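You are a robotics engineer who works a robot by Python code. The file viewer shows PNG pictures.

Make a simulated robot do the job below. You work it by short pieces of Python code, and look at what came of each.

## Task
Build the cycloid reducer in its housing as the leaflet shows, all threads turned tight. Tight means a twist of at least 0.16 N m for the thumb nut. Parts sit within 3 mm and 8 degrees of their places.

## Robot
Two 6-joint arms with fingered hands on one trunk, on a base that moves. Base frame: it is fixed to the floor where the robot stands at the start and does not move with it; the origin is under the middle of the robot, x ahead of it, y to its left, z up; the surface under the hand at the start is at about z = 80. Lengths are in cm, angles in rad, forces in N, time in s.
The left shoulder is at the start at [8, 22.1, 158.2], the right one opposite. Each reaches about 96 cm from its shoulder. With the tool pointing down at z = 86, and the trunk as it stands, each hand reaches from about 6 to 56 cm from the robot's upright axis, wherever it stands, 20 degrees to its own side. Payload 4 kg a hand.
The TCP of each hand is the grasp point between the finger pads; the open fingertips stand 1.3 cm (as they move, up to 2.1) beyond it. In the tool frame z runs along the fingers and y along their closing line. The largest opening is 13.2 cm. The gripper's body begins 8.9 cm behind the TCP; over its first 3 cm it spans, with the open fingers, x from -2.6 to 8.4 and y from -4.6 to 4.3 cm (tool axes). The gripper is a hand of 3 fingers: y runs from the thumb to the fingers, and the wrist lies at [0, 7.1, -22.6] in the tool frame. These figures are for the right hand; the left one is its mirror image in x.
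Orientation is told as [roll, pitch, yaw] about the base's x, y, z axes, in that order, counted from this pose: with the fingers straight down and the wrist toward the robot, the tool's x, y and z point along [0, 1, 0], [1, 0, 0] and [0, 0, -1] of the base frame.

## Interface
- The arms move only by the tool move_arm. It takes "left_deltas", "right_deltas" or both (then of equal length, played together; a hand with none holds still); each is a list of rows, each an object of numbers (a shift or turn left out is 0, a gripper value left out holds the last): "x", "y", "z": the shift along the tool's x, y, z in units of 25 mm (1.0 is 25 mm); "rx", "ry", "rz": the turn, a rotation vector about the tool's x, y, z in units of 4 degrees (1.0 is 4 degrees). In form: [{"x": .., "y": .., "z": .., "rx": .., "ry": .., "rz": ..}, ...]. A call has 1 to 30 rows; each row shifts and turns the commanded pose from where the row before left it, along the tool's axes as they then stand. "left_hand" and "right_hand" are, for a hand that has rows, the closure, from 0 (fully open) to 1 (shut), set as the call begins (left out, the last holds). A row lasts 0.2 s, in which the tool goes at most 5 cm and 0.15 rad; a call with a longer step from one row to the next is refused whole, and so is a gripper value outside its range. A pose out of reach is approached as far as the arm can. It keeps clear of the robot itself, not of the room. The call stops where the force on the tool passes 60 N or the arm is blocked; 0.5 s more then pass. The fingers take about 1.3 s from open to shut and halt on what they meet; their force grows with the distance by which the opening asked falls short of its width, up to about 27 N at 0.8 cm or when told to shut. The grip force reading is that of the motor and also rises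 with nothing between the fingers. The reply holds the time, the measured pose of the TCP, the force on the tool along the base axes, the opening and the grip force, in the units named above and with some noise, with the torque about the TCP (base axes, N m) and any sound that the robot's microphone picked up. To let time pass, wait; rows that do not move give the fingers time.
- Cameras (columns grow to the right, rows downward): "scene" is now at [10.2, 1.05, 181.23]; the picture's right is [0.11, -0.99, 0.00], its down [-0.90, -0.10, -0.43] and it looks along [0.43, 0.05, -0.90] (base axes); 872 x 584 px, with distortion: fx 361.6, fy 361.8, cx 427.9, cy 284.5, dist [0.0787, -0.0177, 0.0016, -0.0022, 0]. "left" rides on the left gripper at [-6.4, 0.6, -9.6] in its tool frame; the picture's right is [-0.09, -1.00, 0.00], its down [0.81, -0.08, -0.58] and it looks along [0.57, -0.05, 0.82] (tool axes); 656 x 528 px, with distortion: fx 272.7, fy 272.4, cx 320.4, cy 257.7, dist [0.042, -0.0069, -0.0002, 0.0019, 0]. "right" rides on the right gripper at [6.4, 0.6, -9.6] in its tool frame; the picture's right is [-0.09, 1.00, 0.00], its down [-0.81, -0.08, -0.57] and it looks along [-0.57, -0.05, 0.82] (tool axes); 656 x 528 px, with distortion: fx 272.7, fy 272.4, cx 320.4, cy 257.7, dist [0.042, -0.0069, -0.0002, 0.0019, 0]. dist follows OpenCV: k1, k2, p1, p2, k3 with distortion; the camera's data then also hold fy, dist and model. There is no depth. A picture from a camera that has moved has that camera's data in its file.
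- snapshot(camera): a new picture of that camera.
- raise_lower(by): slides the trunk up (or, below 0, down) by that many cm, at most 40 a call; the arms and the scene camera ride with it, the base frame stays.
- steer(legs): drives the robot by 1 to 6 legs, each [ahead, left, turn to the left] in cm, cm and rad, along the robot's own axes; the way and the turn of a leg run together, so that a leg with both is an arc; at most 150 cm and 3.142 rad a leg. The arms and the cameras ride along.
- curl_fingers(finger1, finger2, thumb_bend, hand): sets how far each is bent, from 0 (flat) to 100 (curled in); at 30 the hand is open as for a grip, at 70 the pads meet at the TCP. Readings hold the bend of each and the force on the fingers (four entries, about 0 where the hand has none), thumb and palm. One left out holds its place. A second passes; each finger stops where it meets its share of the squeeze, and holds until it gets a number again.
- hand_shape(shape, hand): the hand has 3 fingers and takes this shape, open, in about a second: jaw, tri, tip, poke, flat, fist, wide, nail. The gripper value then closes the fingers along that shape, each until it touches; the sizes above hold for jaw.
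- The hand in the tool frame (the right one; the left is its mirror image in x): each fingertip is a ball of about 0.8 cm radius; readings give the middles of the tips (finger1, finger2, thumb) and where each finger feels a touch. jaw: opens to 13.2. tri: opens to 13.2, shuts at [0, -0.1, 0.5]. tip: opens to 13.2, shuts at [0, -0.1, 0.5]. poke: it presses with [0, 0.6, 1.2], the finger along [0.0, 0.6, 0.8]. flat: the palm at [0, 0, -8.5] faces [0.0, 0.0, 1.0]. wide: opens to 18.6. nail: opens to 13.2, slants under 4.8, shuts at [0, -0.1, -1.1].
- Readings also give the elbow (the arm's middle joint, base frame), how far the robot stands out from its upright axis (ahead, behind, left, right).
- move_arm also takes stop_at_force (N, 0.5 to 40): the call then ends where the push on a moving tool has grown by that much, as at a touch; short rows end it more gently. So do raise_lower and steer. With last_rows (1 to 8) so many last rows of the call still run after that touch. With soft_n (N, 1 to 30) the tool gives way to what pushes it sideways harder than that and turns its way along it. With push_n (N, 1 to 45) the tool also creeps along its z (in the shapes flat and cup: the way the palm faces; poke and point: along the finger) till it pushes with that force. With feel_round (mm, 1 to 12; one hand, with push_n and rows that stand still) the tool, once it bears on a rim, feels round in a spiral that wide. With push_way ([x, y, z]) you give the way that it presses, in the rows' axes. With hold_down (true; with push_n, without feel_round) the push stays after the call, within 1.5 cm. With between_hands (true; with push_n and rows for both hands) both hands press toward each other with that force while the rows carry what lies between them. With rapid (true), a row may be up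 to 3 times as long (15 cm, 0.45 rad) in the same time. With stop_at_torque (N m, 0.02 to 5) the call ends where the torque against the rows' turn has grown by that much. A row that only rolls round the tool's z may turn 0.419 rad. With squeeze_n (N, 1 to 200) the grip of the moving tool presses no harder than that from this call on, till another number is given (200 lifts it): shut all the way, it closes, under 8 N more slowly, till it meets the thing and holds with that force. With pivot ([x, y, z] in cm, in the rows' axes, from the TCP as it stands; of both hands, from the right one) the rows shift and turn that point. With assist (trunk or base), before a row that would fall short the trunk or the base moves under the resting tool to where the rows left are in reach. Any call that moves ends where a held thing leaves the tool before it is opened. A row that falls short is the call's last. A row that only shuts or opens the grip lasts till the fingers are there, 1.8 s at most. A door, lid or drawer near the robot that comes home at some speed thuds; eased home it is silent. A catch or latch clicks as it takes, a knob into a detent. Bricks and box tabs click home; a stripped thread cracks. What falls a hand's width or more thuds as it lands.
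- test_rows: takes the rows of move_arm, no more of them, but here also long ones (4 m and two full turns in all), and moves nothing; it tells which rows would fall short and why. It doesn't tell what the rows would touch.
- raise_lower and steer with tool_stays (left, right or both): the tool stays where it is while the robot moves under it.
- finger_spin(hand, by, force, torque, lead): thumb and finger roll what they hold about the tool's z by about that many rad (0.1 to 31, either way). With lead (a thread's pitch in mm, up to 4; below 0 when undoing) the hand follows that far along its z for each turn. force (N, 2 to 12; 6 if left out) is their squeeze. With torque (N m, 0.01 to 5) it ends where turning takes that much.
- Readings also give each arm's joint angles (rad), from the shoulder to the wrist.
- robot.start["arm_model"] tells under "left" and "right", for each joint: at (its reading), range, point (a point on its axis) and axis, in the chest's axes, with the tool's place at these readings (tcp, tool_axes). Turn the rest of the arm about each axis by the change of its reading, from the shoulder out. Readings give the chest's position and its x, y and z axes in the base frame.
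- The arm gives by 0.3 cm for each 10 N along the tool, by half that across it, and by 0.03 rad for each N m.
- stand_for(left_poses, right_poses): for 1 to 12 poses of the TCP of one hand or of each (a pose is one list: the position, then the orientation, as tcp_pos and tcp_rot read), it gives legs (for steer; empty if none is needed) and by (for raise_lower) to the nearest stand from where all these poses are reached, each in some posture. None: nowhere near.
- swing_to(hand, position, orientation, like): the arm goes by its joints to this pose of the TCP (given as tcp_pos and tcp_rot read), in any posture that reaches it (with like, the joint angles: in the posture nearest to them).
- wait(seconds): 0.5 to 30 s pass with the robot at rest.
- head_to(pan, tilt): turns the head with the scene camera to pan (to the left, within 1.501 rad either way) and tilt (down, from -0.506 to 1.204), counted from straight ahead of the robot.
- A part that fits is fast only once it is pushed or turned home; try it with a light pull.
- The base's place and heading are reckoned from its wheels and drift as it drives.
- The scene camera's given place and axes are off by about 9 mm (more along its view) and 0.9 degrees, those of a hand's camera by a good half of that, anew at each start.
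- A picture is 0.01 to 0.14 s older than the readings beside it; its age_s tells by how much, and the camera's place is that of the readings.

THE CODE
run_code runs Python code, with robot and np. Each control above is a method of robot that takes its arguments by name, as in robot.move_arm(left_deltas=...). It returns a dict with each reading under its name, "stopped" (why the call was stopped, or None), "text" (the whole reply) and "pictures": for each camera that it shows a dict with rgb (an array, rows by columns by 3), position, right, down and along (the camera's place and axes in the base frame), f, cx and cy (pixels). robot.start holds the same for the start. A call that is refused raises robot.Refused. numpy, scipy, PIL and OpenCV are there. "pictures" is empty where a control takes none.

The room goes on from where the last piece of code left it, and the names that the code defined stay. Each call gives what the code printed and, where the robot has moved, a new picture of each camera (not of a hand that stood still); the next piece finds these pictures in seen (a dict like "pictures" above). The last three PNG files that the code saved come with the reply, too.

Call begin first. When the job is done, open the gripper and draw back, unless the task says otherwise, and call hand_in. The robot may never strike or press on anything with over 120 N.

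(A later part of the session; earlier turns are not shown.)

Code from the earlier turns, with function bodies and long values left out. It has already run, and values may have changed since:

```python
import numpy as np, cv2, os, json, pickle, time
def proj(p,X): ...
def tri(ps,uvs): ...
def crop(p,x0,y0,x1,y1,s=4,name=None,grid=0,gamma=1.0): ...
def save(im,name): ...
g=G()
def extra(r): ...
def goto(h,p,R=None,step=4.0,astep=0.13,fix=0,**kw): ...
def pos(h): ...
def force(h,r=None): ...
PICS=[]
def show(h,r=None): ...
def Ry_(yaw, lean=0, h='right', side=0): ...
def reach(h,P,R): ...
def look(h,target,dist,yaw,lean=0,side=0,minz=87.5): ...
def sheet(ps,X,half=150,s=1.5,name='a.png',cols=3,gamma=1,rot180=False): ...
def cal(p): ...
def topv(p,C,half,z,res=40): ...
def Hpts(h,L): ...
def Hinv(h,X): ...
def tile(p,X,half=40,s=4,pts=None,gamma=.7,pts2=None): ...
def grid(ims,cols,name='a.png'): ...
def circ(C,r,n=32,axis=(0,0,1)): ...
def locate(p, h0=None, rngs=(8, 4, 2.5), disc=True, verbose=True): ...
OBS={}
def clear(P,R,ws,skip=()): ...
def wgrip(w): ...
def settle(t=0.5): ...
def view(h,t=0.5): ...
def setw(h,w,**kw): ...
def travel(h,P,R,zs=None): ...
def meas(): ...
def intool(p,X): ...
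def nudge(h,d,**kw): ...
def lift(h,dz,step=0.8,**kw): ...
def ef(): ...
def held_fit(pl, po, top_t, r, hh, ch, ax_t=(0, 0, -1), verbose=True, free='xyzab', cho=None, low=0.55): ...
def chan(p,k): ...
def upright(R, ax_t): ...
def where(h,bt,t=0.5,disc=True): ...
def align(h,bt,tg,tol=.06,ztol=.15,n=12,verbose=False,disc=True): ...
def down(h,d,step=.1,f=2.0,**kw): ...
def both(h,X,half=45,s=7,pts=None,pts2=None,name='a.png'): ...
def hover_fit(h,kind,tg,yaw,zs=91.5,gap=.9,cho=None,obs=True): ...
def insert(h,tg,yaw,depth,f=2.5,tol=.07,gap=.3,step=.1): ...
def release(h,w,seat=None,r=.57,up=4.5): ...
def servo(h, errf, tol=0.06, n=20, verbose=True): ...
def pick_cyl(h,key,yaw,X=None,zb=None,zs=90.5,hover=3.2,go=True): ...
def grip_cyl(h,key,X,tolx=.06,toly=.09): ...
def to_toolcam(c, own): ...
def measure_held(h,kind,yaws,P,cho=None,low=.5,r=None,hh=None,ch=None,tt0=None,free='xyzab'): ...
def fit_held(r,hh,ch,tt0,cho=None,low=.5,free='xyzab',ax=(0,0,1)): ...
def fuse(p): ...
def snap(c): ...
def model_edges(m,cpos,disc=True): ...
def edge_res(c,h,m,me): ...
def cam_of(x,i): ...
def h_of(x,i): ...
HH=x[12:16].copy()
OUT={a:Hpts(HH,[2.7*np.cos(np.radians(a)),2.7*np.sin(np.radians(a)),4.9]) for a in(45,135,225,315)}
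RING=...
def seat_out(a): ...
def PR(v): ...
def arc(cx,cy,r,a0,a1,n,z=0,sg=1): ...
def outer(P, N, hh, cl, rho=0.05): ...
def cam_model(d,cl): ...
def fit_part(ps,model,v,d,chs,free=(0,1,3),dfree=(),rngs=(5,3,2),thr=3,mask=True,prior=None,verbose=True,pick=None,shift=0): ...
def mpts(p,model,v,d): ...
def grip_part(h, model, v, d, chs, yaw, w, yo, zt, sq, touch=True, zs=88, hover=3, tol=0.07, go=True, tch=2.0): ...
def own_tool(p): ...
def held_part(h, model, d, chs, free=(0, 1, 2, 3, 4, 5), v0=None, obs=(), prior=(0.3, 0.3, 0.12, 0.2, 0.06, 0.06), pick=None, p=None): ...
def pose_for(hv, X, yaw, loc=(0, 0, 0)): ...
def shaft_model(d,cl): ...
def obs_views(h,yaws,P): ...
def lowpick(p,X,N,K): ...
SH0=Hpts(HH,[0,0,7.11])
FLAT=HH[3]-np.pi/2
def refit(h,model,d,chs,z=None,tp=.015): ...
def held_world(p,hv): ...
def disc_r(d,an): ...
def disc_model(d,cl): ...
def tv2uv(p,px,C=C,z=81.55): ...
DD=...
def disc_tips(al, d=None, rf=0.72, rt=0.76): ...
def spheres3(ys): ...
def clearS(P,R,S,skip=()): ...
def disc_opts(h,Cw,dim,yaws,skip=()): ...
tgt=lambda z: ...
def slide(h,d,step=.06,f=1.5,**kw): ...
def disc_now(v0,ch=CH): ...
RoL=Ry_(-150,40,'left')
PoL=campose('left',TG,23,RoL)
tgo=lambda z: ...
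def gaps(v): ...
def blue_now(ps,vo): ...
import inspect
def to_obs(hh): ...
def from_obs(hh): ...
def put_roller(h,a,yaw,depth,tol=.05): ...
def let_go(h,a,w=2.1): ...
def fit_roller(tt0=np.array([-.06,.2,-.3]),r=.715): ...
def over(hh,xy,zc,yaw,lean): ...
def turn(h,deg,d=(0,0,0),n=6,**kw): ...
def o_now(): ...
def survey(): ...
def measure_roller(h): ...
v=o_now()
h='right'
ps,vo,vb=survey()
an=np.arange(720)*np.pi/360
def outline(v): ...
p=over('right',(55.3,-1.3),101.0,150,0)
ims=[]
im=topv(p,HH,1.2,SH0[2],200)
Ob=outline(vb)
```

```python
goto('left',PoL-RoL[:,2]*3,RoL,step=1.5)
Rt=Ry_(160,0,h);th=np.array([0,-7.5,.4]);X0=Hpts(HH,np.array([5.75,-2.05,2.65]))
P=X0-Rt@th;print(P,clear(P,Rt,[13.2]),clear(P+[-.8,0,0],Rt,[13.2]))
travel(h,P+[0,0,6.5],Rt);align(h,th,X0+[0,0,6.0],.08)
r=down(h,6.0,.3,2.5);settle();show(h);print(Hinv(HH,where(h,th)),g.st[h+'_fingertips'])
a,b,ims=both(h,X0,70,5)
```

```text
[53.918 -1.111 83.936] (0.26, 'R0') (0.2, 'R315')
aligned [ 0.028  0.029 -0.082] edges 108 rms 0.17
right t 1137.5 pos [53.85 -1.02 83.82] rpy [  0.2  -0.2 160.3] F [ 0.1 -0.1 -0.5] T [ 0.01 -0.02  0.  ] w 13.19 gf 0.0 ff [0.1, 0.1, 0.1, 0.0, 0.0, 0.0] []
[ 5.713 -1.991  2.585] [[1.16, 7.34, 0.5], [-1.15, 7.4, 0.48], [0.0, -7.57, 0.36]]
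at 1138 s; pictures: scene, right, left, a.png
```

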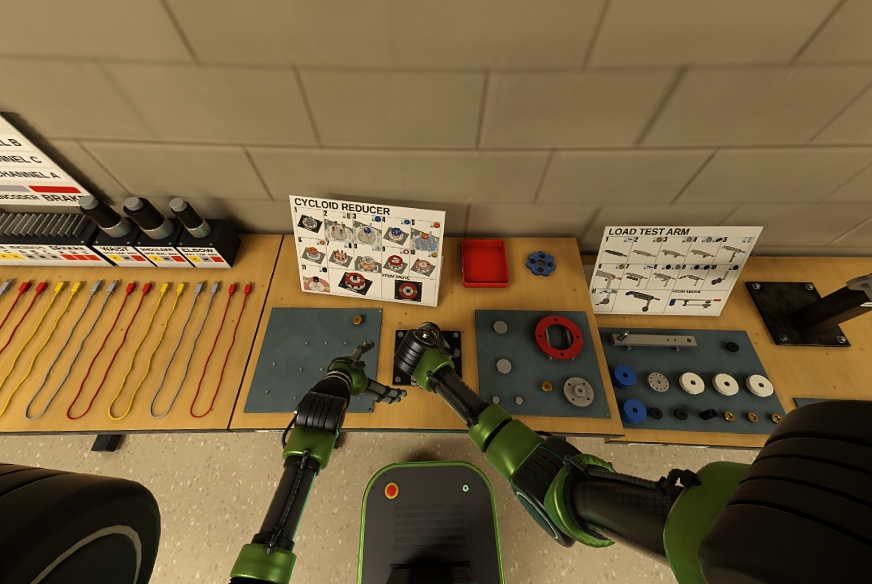

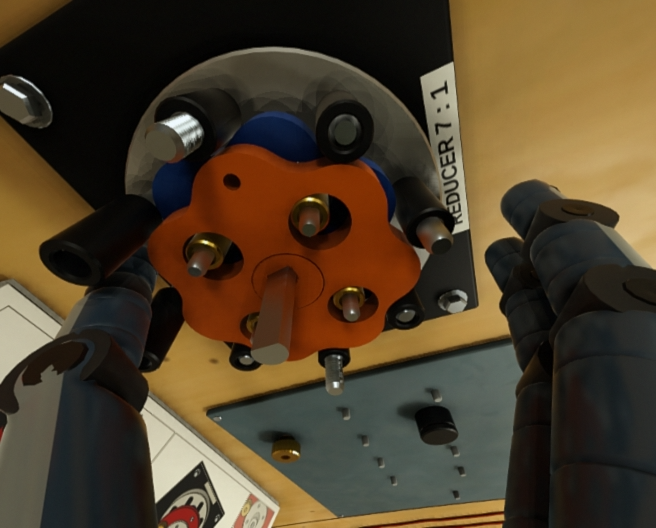

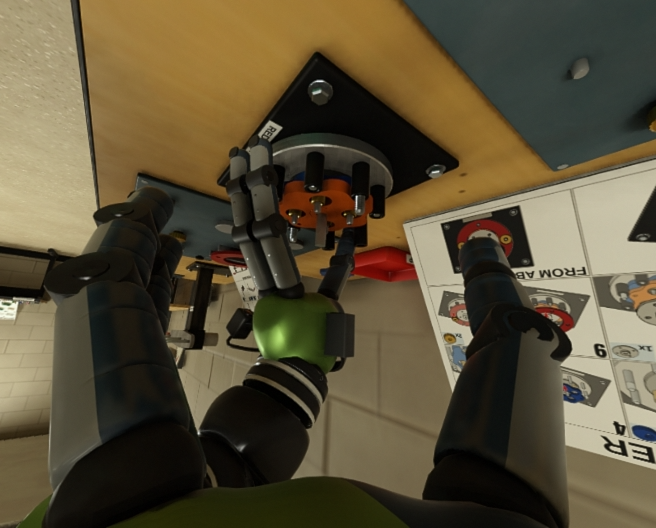

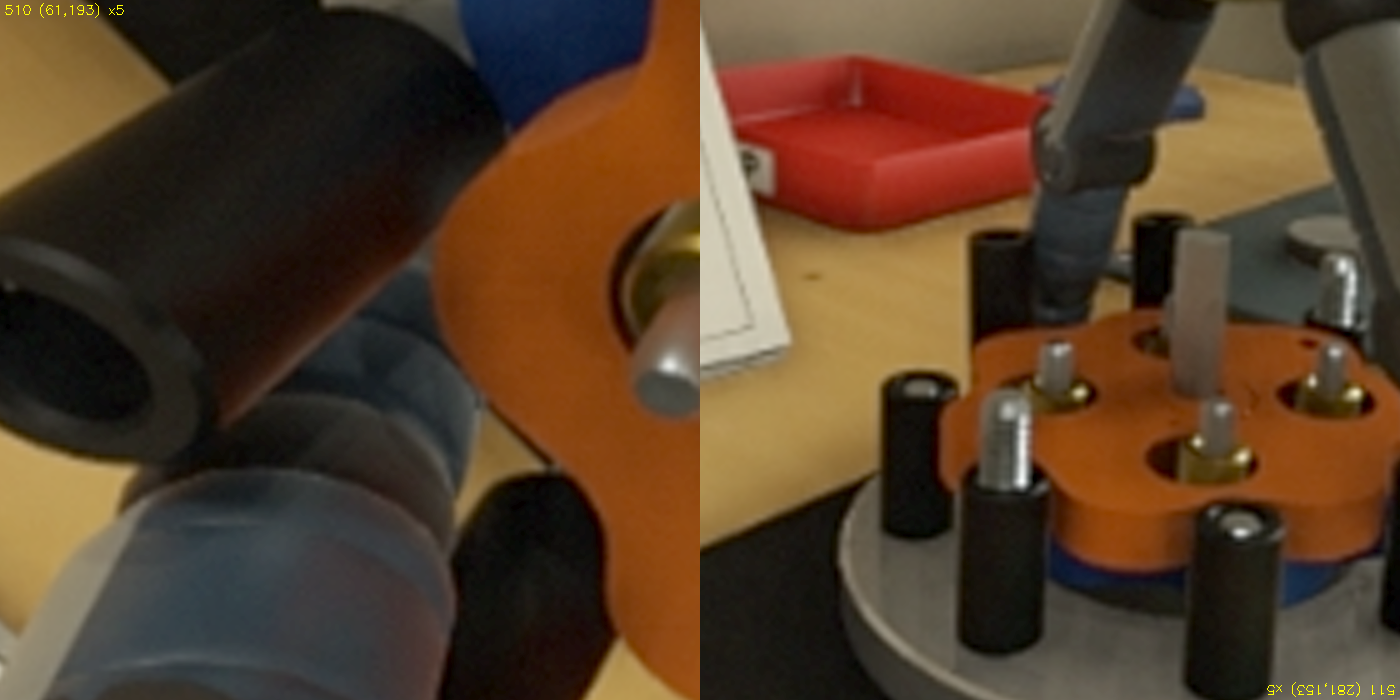

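```python
ux=np.array([np.cos(HH[3]),np.sin(HH[3]),0]);uy=np.array([-ux[1],ux[0],0])
r=slide(h,-.75*ux-.06*uy,.05,2.5);r=settle();show(h);print(Hinv(HH,where(h,th)),r[h+'_fingertips'],r.get(h+'_touch'))
a,b,ims=both(h,X0,70,5)
```

```text
right t 1142.2 pos [53.14 -1.23 83.88] rpy [  0.2  -0.2 160.3] F [ 0.1  0.3 -0.1] T [ 0.   -0.04  0.01] w 13.16 gf 0.1 ff [0.1, 0.0, 0.0, 0.1, 0.2, 0.0] []
[ 5.022 -2.193  2.601] [[1.16, 7.34, 0.5], [-1.15, 7.4, 0.48], [0.0, -7.57, 0.36]] None
at 1143 s; pictures: scene, right, a.png
```

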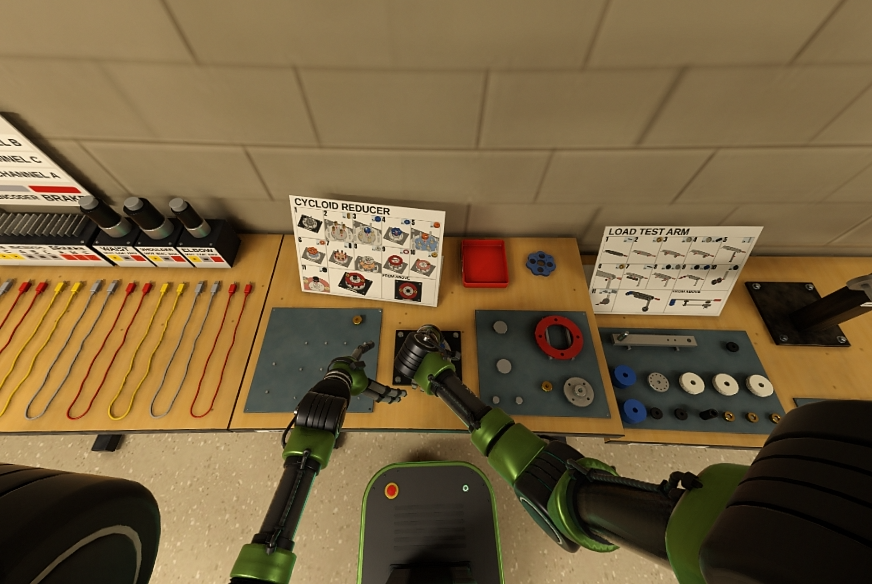

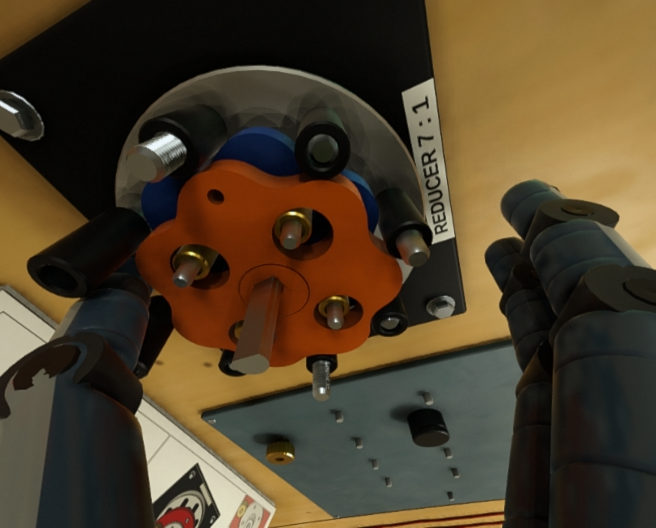

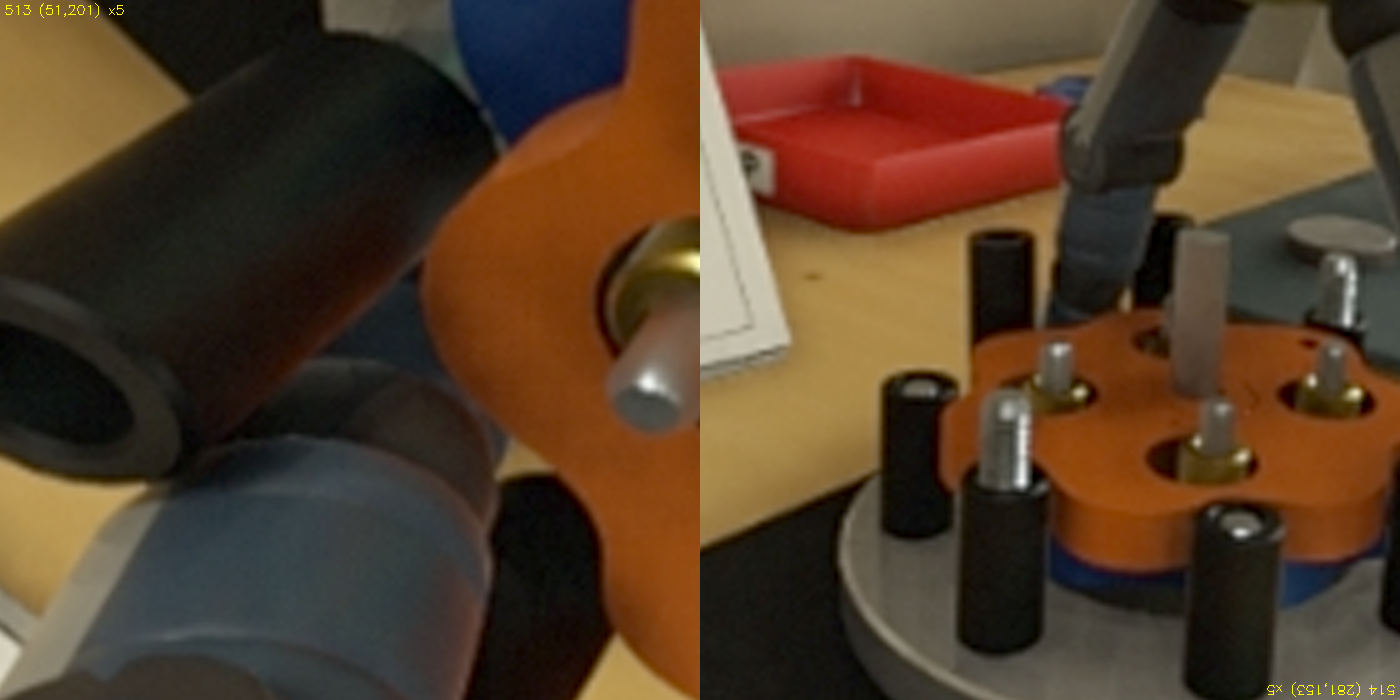

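```python
slide(h,.75*ux+.15*uy,.15,0);lift(h,7,.7)
ps,vo,vb=survey()
R=Ry_(185,25,h);X=np.r_[RING[315][:2]*.5+RING[0][:2]*.5,HH[2]+3]
p=look(h,X,15,190,25,minz=87);
if p is not None:
    p=locate(p,rngs=(5,3,2));save(tile(p,X,90,5),'b.png')
```

```text
orange [-0.12   0.333  3.934] yaw 267.4 [ 0.051 -0.052] [(200, 0.21), (209, 0.28)]
pos [55.278 -1.662 83.78 ] yaw 88.3 tilt [-0.012  0.05 ] {} [(28, 0.15), (22, 0.18)]
blue [-0.029 -0.316  2.894] yaw 91.1
orange gaps [0.804 0.793 0.771 0.758 0.78  0.791 0.793 0.798]
blue gaps   [0.765 0.756 0.761 0.774 0.794 0.797 0.798 0.769]
skip 190 25 [60.055 -6.471 85.425] -1 83.78869331997865
at 1151 s; pictures: scene, right, a.png
```

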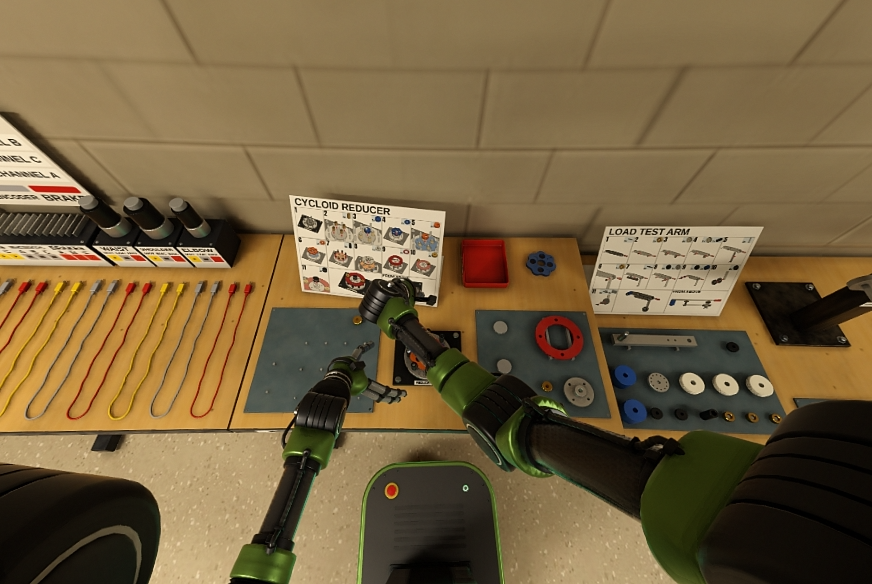

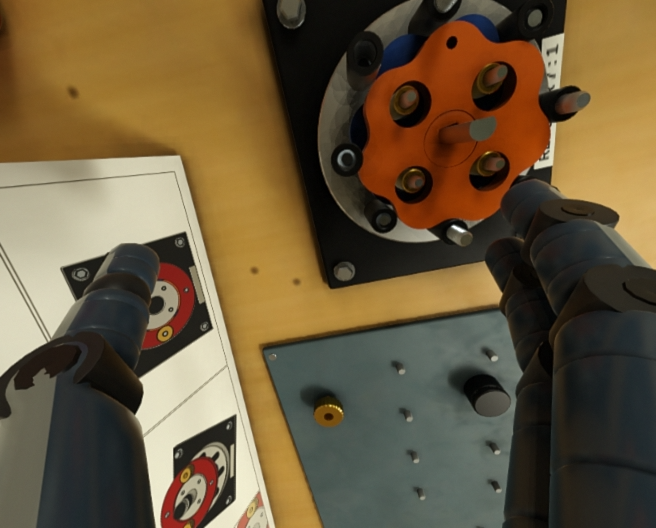

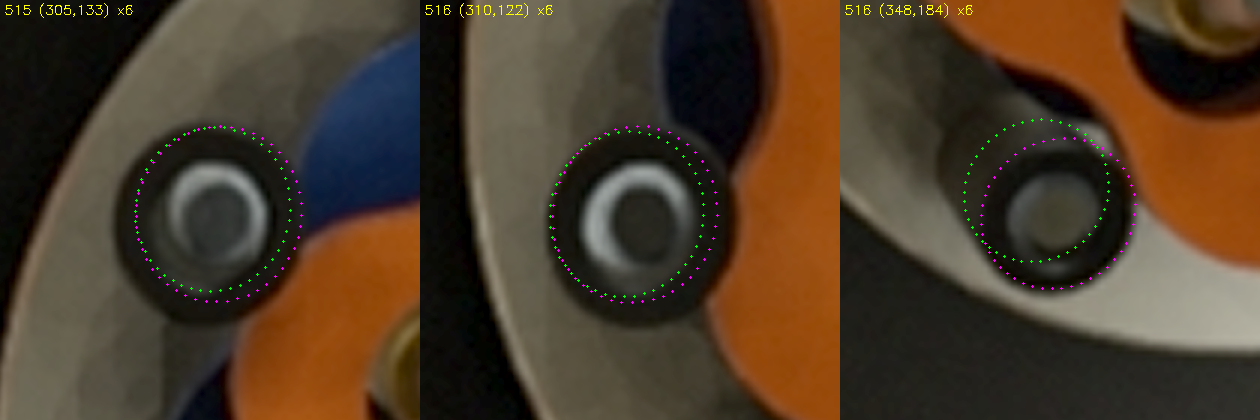

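```python
X0=Hpts(HH,np.array([5.55,-2.05,2.65]));P=X0-Rt@th
travel(h,P+[0,0,6.5],Rt);align(h,th,X0+[0,0,6.0],.07)
r=down(h,6.0,.3,2.5);settle();print(Hinv(HH,where(h,th)))
slide(h,-.45*ux-.03*uy,.08,2.5);ims=[]
for k in range(4):
    slide(h,-.08*ux-.015*uy,.04,0);r=settle();B=Hinv(HH,where(h,th));print(B,force(h),r[h+'_finger forces'],r.get(h+'_touch'),extra(r))
    ims.append(cv2.resize(g.last['rgb'][60:420,0:360],(420,420)))
    if r[h+'_finger forces'][4]>1.5: break
grid(ims,len(ims))
```

```text
aligned [ 0.046  0.042 -0.001] edges 107 rms 0.12
[ 5.673 -2.058  2.697]
[ 5.161 -2.1    2.71 ] [0.667 0.214 0.1  ] [0.0, 0.1, 0.1, 0.0, 0.2, 0.0] None []
[ 5.052 -2.068  2.667] [0.602 0.088 0.   ] [0.0, 0.0, 0.0, 0.0, 0.5, 0.0] [None, None, [-0.13, -6.85, 0.23]] []
[ 5.028 -2.095  2.67 ] [ 0.251 -0.129  0.7  ] [0.0, 0.0, 0.0, 0.0, 0.5, 0.0] [None, None, [-0.12, -6.93, 0.19]] []
[ 4.942 -2.106  2.67 ] [ 0.941 -0.644 -0.2  ] [0.0, 0.0, 0.1, 0.1, 0.2, 0.0] None []
at 1169 s; pictures: scene, right, a.png
```

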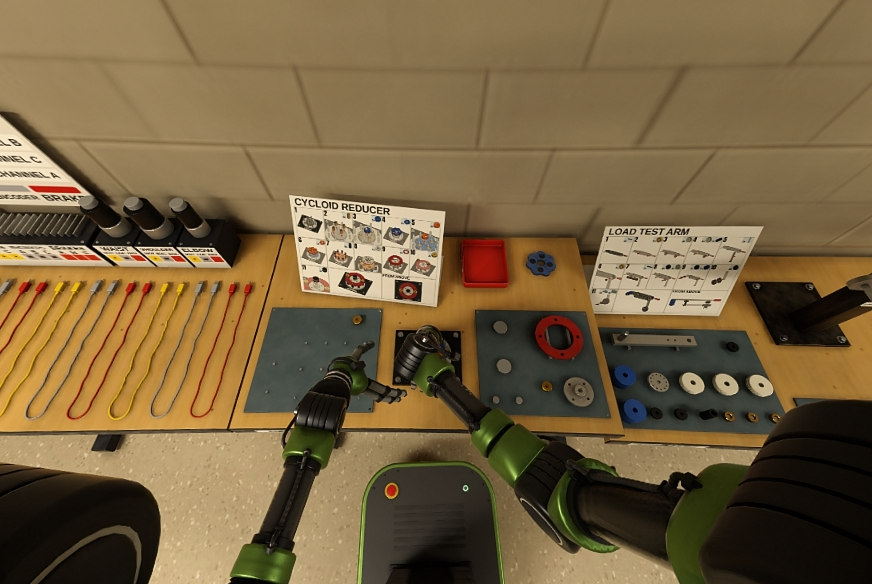

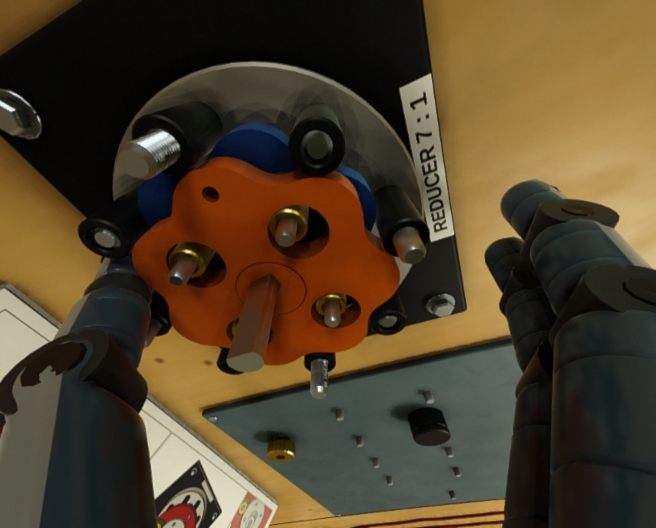

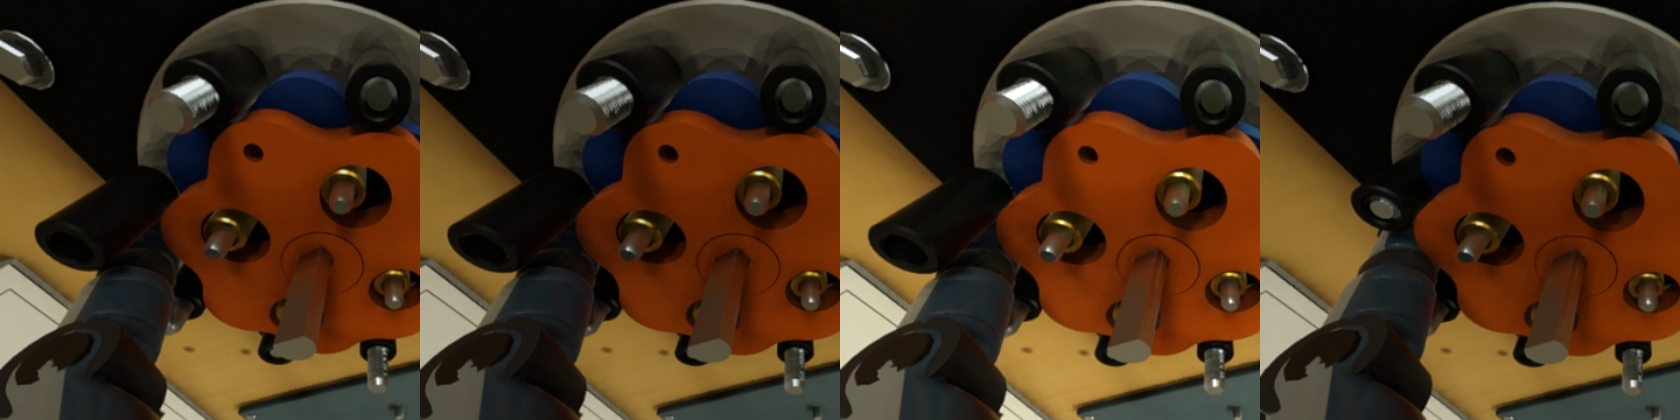

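```python
slide(h,.6*ux+.1*uy,.15,0);lift(h,8,.7)
for a in (0,315): OBS['R%d'%a]=(*RING[a][:2],HH[2]+4.02,.73)
VOD=vo;VBD=vb;ps,vo,vb=survey();VOD=vo;VBD=vb
travel('right',[53,-8,93],Ry_(150,0,'right'));to_obs('right');goto('left',PoL,RoL,step=1.5);settle()
tops=np.vstack([circ(np.r_[RING[a][:2],HH[2]+4.0],.715,14) for a in RING])
a,b,ims=both('left',HH[:3]+[0,0,3.3],95,4.2,pts=tops,name=None);grid([ims[0][::-1,::-1],ims[1]],2,'b.png')
```

```text
orange [-0.129  0.336  3.933] yaw 267.4 [-0.029 -0.017] [(197, 0.22), (208, 0.29)]
pos [55.222 -1.661 83.78 ] yaw 88.6 tilt [-0.012  0.05 ] {} [(26, 0.21), (22, 0.2)]
blue [-0.085 -0.318  2.894] yaw 91.4
orange gaps [0.815 0.802 0.773 0.748 0.773 0.79  0.797 0.806]
blue gaps   [0.806 0.783 0.766 0.758 0.757 0.754 0.805 0.81 ]
goto off by [-0.151 -0.364  0.27 ] 0.008784591090370657 ["right joints allow a turn about the tool's z of: [1.222, -0.698]"]
at 1186 s; pictures: scene, right, left, a.png, b.png
```

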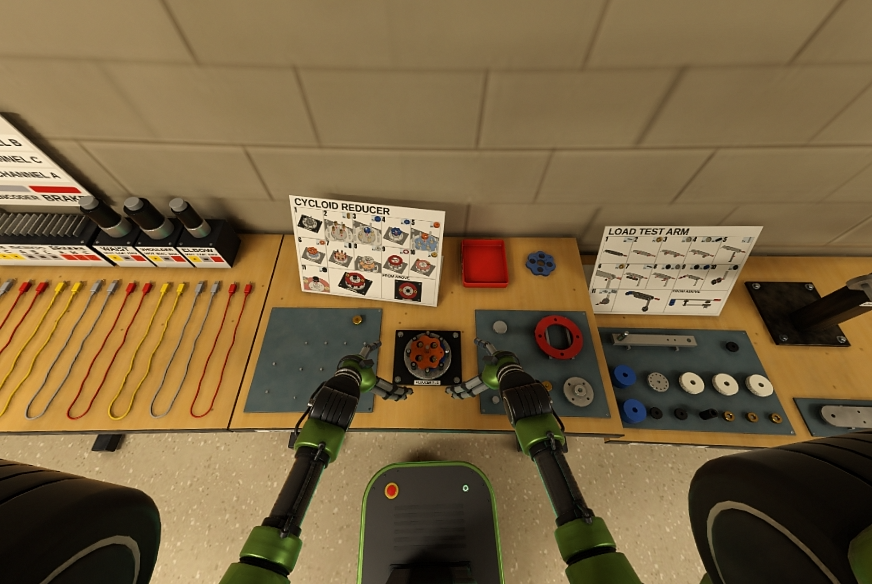

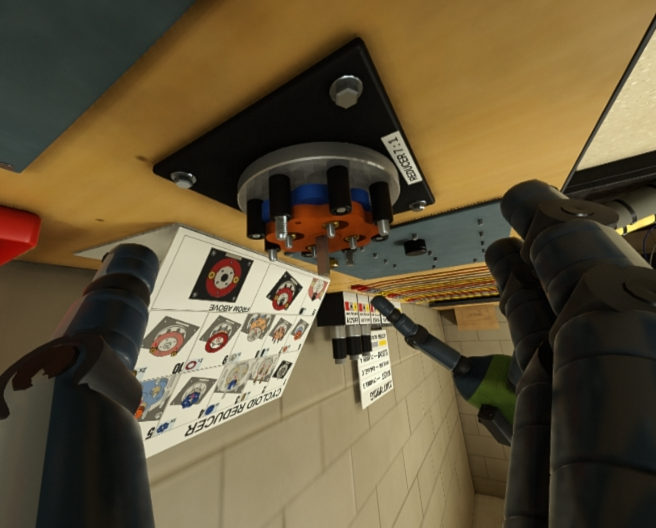

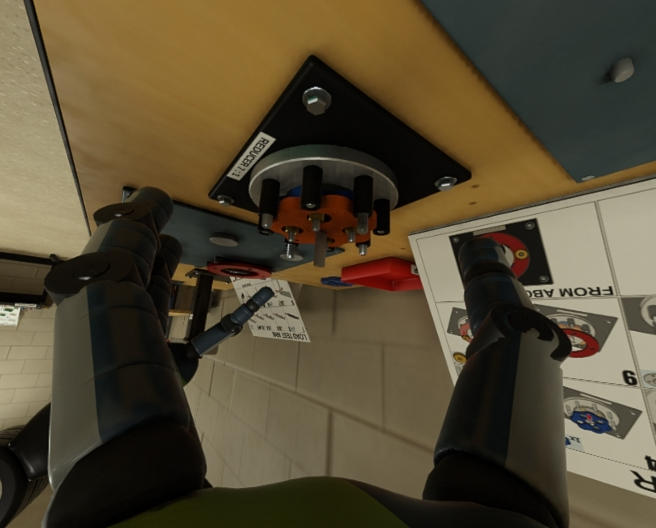

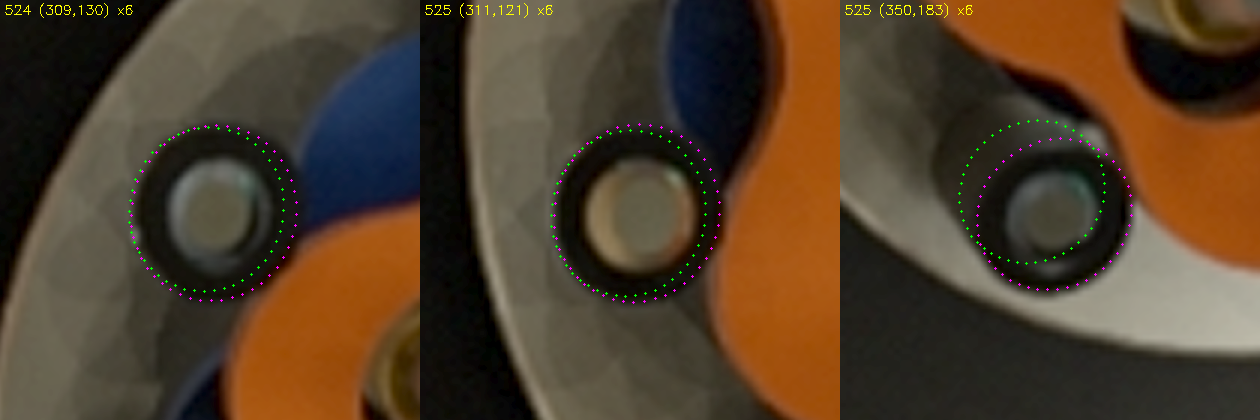

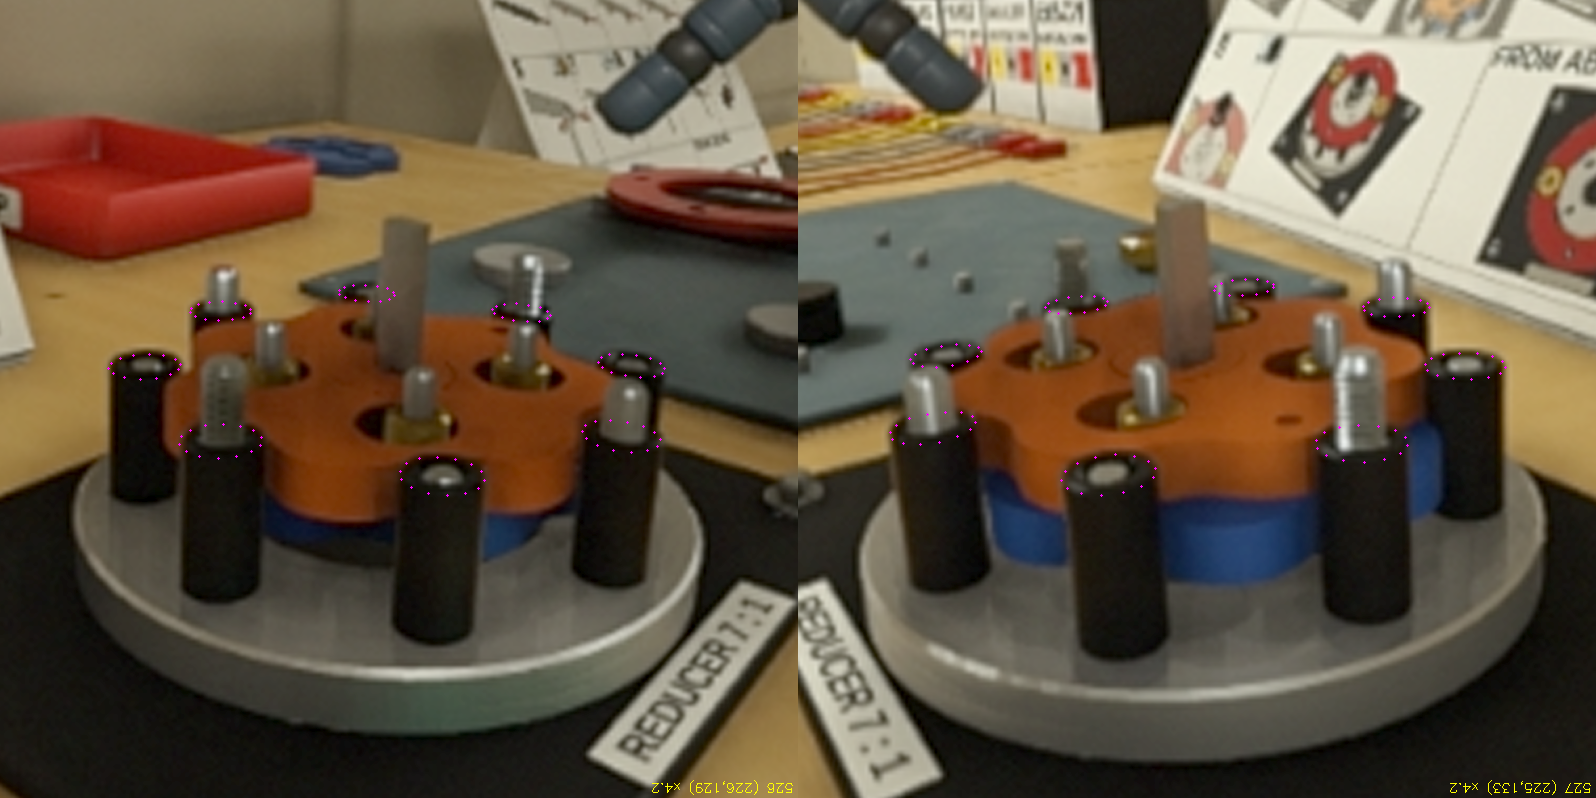

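```python
from_obs('right');h='right';FC=np.array([45,-41,82.]);FV=[]
travel(h,[46,-30,94],Ry_(130,0))
for yaw,lean,dist in((130,0,17),(150,-20,17),(95,-10,17),(70,20,18),(110,35,18),(150,25,18)):
    p=look(h,FC,dist,yaw,lean,minz=85.5)
    if p is not None: FV.append(cal(p))
sheet(FV,FC,90,2.8,gamma=.8)
```

```text
skip 70 20 [ 40.034 -38.873  85.53 ] 0.711114781908371 84.10214968739155
skip 110 35 [ 39.143 -42.812  84.013] -1 81.99785013238477
skip 150 25 [ 41.9   -45.77   85.046] -1 83.40966090399306
at 1197 s; pictures: scene, right, a.png
```

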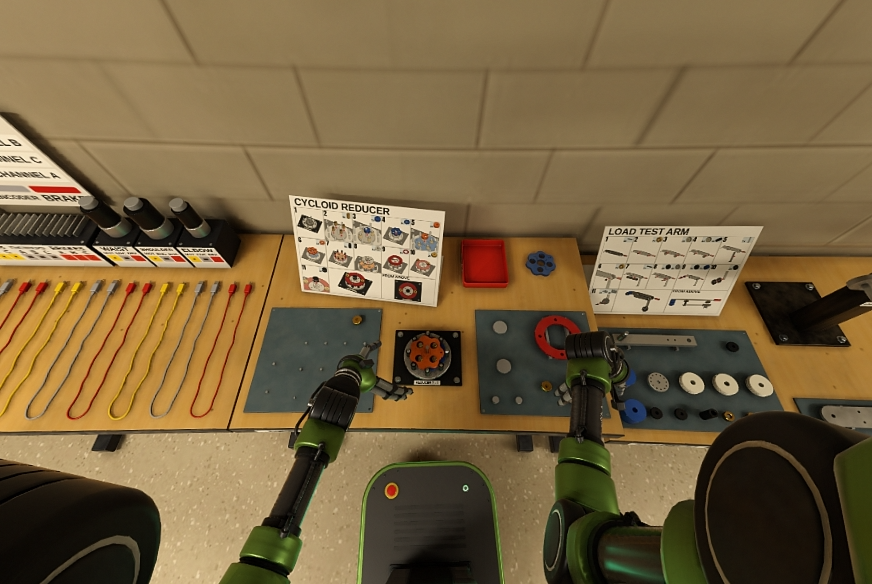

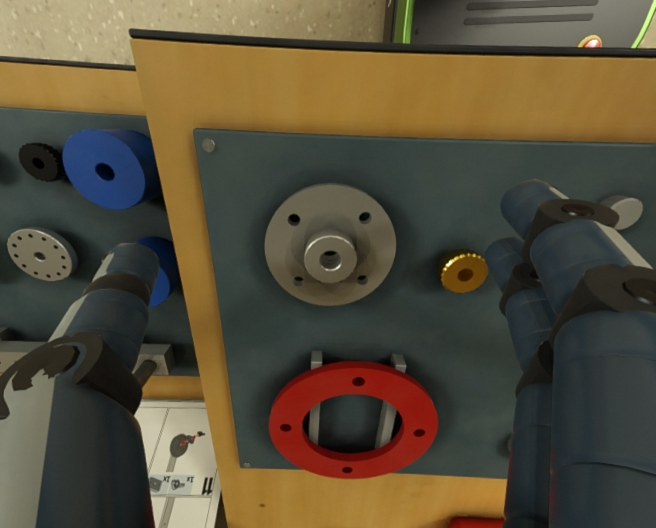

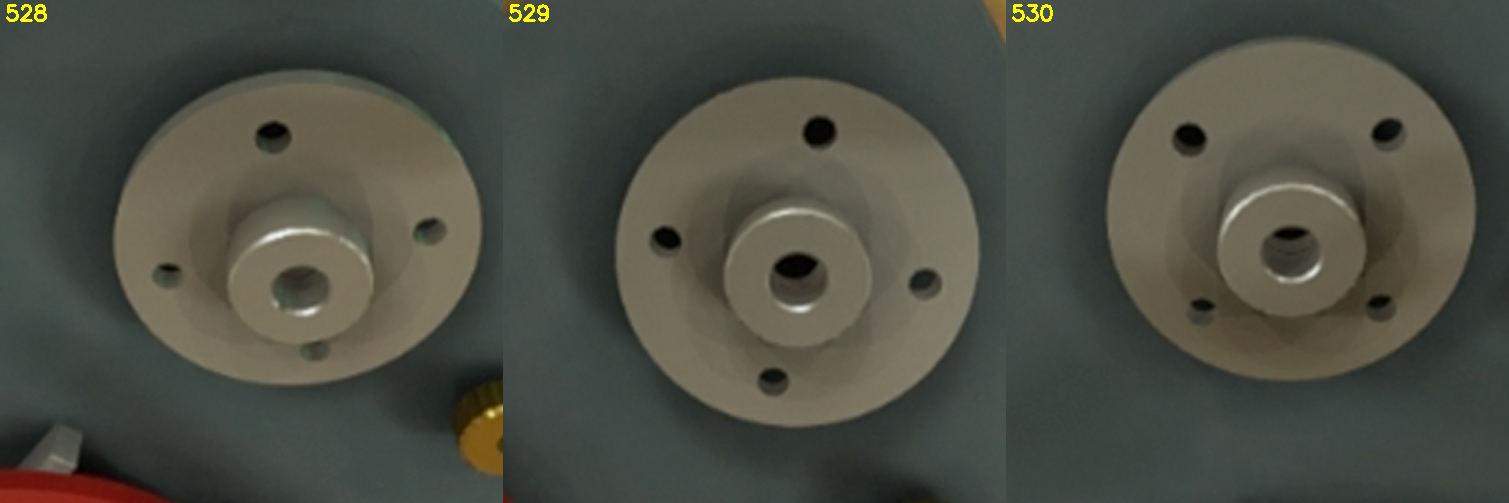

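```python
def s2uv(p,X,q,half=90,s=2.8): return proj(p,X)+np.array(q)/s-half
hub,e=tri(FV,[s2uv(p,FC,q) for p,q in zip(FV,[(300,286),(294,279),(283,253)])]);print(hub,e)
h1,e=tri(FV,[s2uv(p,FC,q) for p,q in zip(FV,[(272,138),(316,132),(181,139)])]);print(h1,e)
def flange_model(d,cl):
    P1,N1=outer(*arc(0,0,d['R'],0,2*np.pi,64),d['t'],cl)
    Ps,Ns=[P1],[N1];K=[np.zeros(64)]
    def hid(P):
        # behind the hub as seen from cl
        s=np.linspace(0,1,12)[:,None,None];Q=P[None]+(cl-P)[None]*(s*((d['hh']-P[:,2])/(cl[2]-P[:,2]))[None,:,None])
        return (np.hypot(Q[...,0],Q[...,1])<d['rh']+.1).any(0)
    K[0][hid(P1)]=-1
    for k in range(4):
        a=np.pi/4+k*np.pi/2;P,N=arc(d['Ro']*np.cos(a),d['Ro']*np.sin(a),d['ro'],0,2*np.pi,14,sg=-1);Ps.append(P);Ns.append(N);K.append(np.where(hid(P),-1,1))
    P,N=arc(0,0,d['rb'],0,2*np.pi,20,z=d['hh'],sg=-1);Ps.append(P);Ns.append(N);K.append(np.full(20,2))
    P,N=arc(0,0,d['rh'],0,2*np.pi,36,z=d['hh']);far=((cl-P)*N).sum(1)<0;Ps.append(P);Ns.append(N);K.append(np.where(far,3,-1))
    return np.vstack(Ps),np.vstack(Ns),np.concatenate(K)
DF=dict(R=3.6,t=.6,Ro=2.7,ro=.33,rb=.55,rh=1.35,hh=hub[2]-h1[2])
v=np.r_[hub[:2],h1[2],np.arctan2(*(h1-hub)[1::-1])-np.pi/4,0,0];v[3]=(v[3]+np.pi/4)%(np.pi/2)-np.pi/4
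CF=['or','or','or','or']
v,DF=fit_part(FV,flange_model,v,DF,CF,(0,1,2,3),('R','t','Ro','ro','rb','rh','hh'),rngs=(6,3,2),shift=2,thr=2)
v,DF=fit_part(FV,flange_model,v,DF,CF,(0,1,2,3,4,5),('R','t','Ro','ro','rb','rh','hh'),rngs=(2,2),shift=2,thr=2)
grid([tile(p,v[:3],75,3.5,mpts(p,flange_model,v,DF)) for p in FV],3);VF=v
p=PICS[489] if PICS[489]['cam']=='left' else None
q=seen['right']
save(crop(PICS[379],430,130,656,400,4),'b.png')
```

```text
[ 44.382 -40.387  83.354] [array([-0.7, -0.1]), array([0.6, 0.2]), array([0.1, 0.1])]
[ 42.517 -42.325  82.28 ] [array([-0.4, -0.7]), array([0.8, 0.3]), array([-0. ,  0.8])]
pos [ 44.372 -40.391  82.296] yaw 1.0 tilt [0. 0.] {'R': 3.671, 't': 0.579, 'Ro': 2.68, 'ro': 0.322, 'rb': 0.542, 'rh': 1.379, 'hh': 1.105} [(157, 0.11), (163, 0.15), (163, 0.18)]
pos [ 44.375 -40.391  82.312] yaw 1.0 tilt [-0.213 -0.119] {'R': 3.667, 't': 0.575, 'Ro': 2.676, 'ro': 0.322, 'rb': 0.541, 'rh': 1.375, 'hh': 1.115} [(157, 0.13), (163, 0.13), (163, 0.19)]
at 1197 s; pictures: a.png, b.png
```

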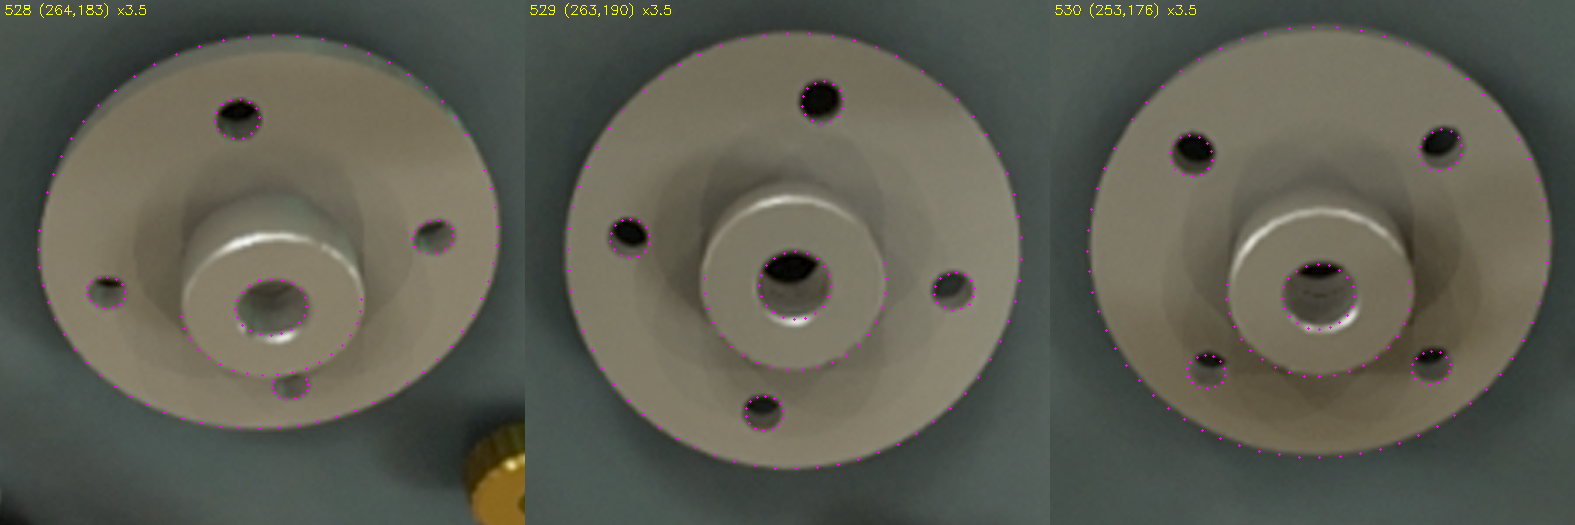

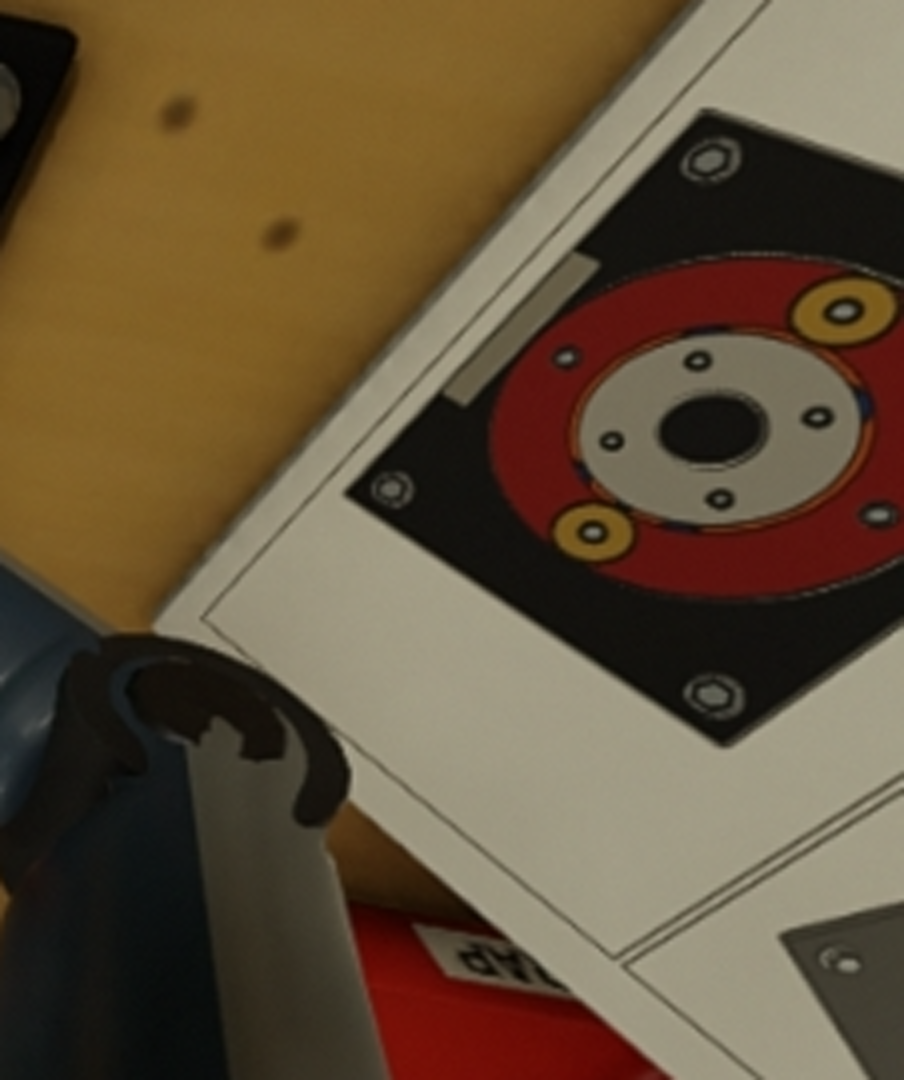

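```python
VF[4:]=0;g.half=110;yawF=136
def approach(h,model,v,d,chs,yaw,w,yo,zt,zs=88,hover=3,tol=.06,above=.4):
    R=Ry_(yaw,0,h);v=np.array(v,float);P=lambda:np.r_[v[:2],zt]-R[:,1]*yo;g.ims=[]
    travel(h,P()+[0,0,hover],R,max(zs,pos(h)[2]));setw(h,w)
    p=view(h);v1,_=fit_part([p],model,v,d,chs,(0,1,3),rngs=(7,4,2));g.ims.append(tile(p,v1[:3],g.half,200/g.half,mpts(p,model,v1,d)))
    if np.linalg.norm(v1[:2]-v[:2])>.5 or g.fitq[0][1]>1: grid(g.ims,1);raise Exception('part not where expected')
    v=v1;r=goto(h,P()+[0,0,above],R,step=.5,stop_at_force=3.5)
    if r.get('stopped'): raise Exception('met something on the way down')
    def ef():
        p=view(h);v[:]=fit_part([p],model,v,d,chs,(0,1,3),rngs=(5,3,2),verbose=False)[0];g.pv=p;return intool(p,v[:3])[:2]-[0,yo]
    servo(h,ef,tol,20,False);return v
def feel_down(h,dmax=.9,step=.09,f=.4):
    for k in range(int(dmax/step)):
        r=settle();ff=r[h+'_finger forces']
        if max(ff[0],ff[1],ff[4])>f: print('touch',ff,r.get(h+'_touch'),'z %.2f'%pos(h)[2]);return True
        down(h,step,step,0)
    print('no touch');return False
def now_part(h,model,v,d,chs,free=(0,1,3)):
    p=view(h);v=fit_part([p],model,v,d,chs,free,rngs=(5,3,2),verbose=False)[0];g.tt=intool(p,v[:3]);g.yt=v[3]-np.arctan2(p['R'][1,0],p['R'][0,0])
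    print('in tool',g.tt,'yaw %.1f'%np.degrees(v[3]),'tilt',np.degrees(v[4:]),g.fitq);g.ims.append(tile(p,v[:3],g.half,200/g.half,mpts(p,model,v,d)));return v
v=approach(h,flange_model,VF,DF,CF,yawF,3.5,.17,VF[2]+1.42)
feel_down(h);v=now_part(h,flange_model,v,DF,CF,(0,1,2,3));grid(g.ims,2)
```

```text
pos [ 44.317 -40.43   82.312] yaw 0.9 tilt [0. 0.] {} [(136, 0.12)]
touch [0.7, 0.0, 0.0, 0.1, 0.0, 0.1] [[1.47, 2.44, 1.38], None, None] z 83.53
in tool [-0.032  0.214  1.249] yaw 0.8 tilt [0. 0.] [(112, 0.15)]
at 1214 s; pictures: scene, right, a.png
```

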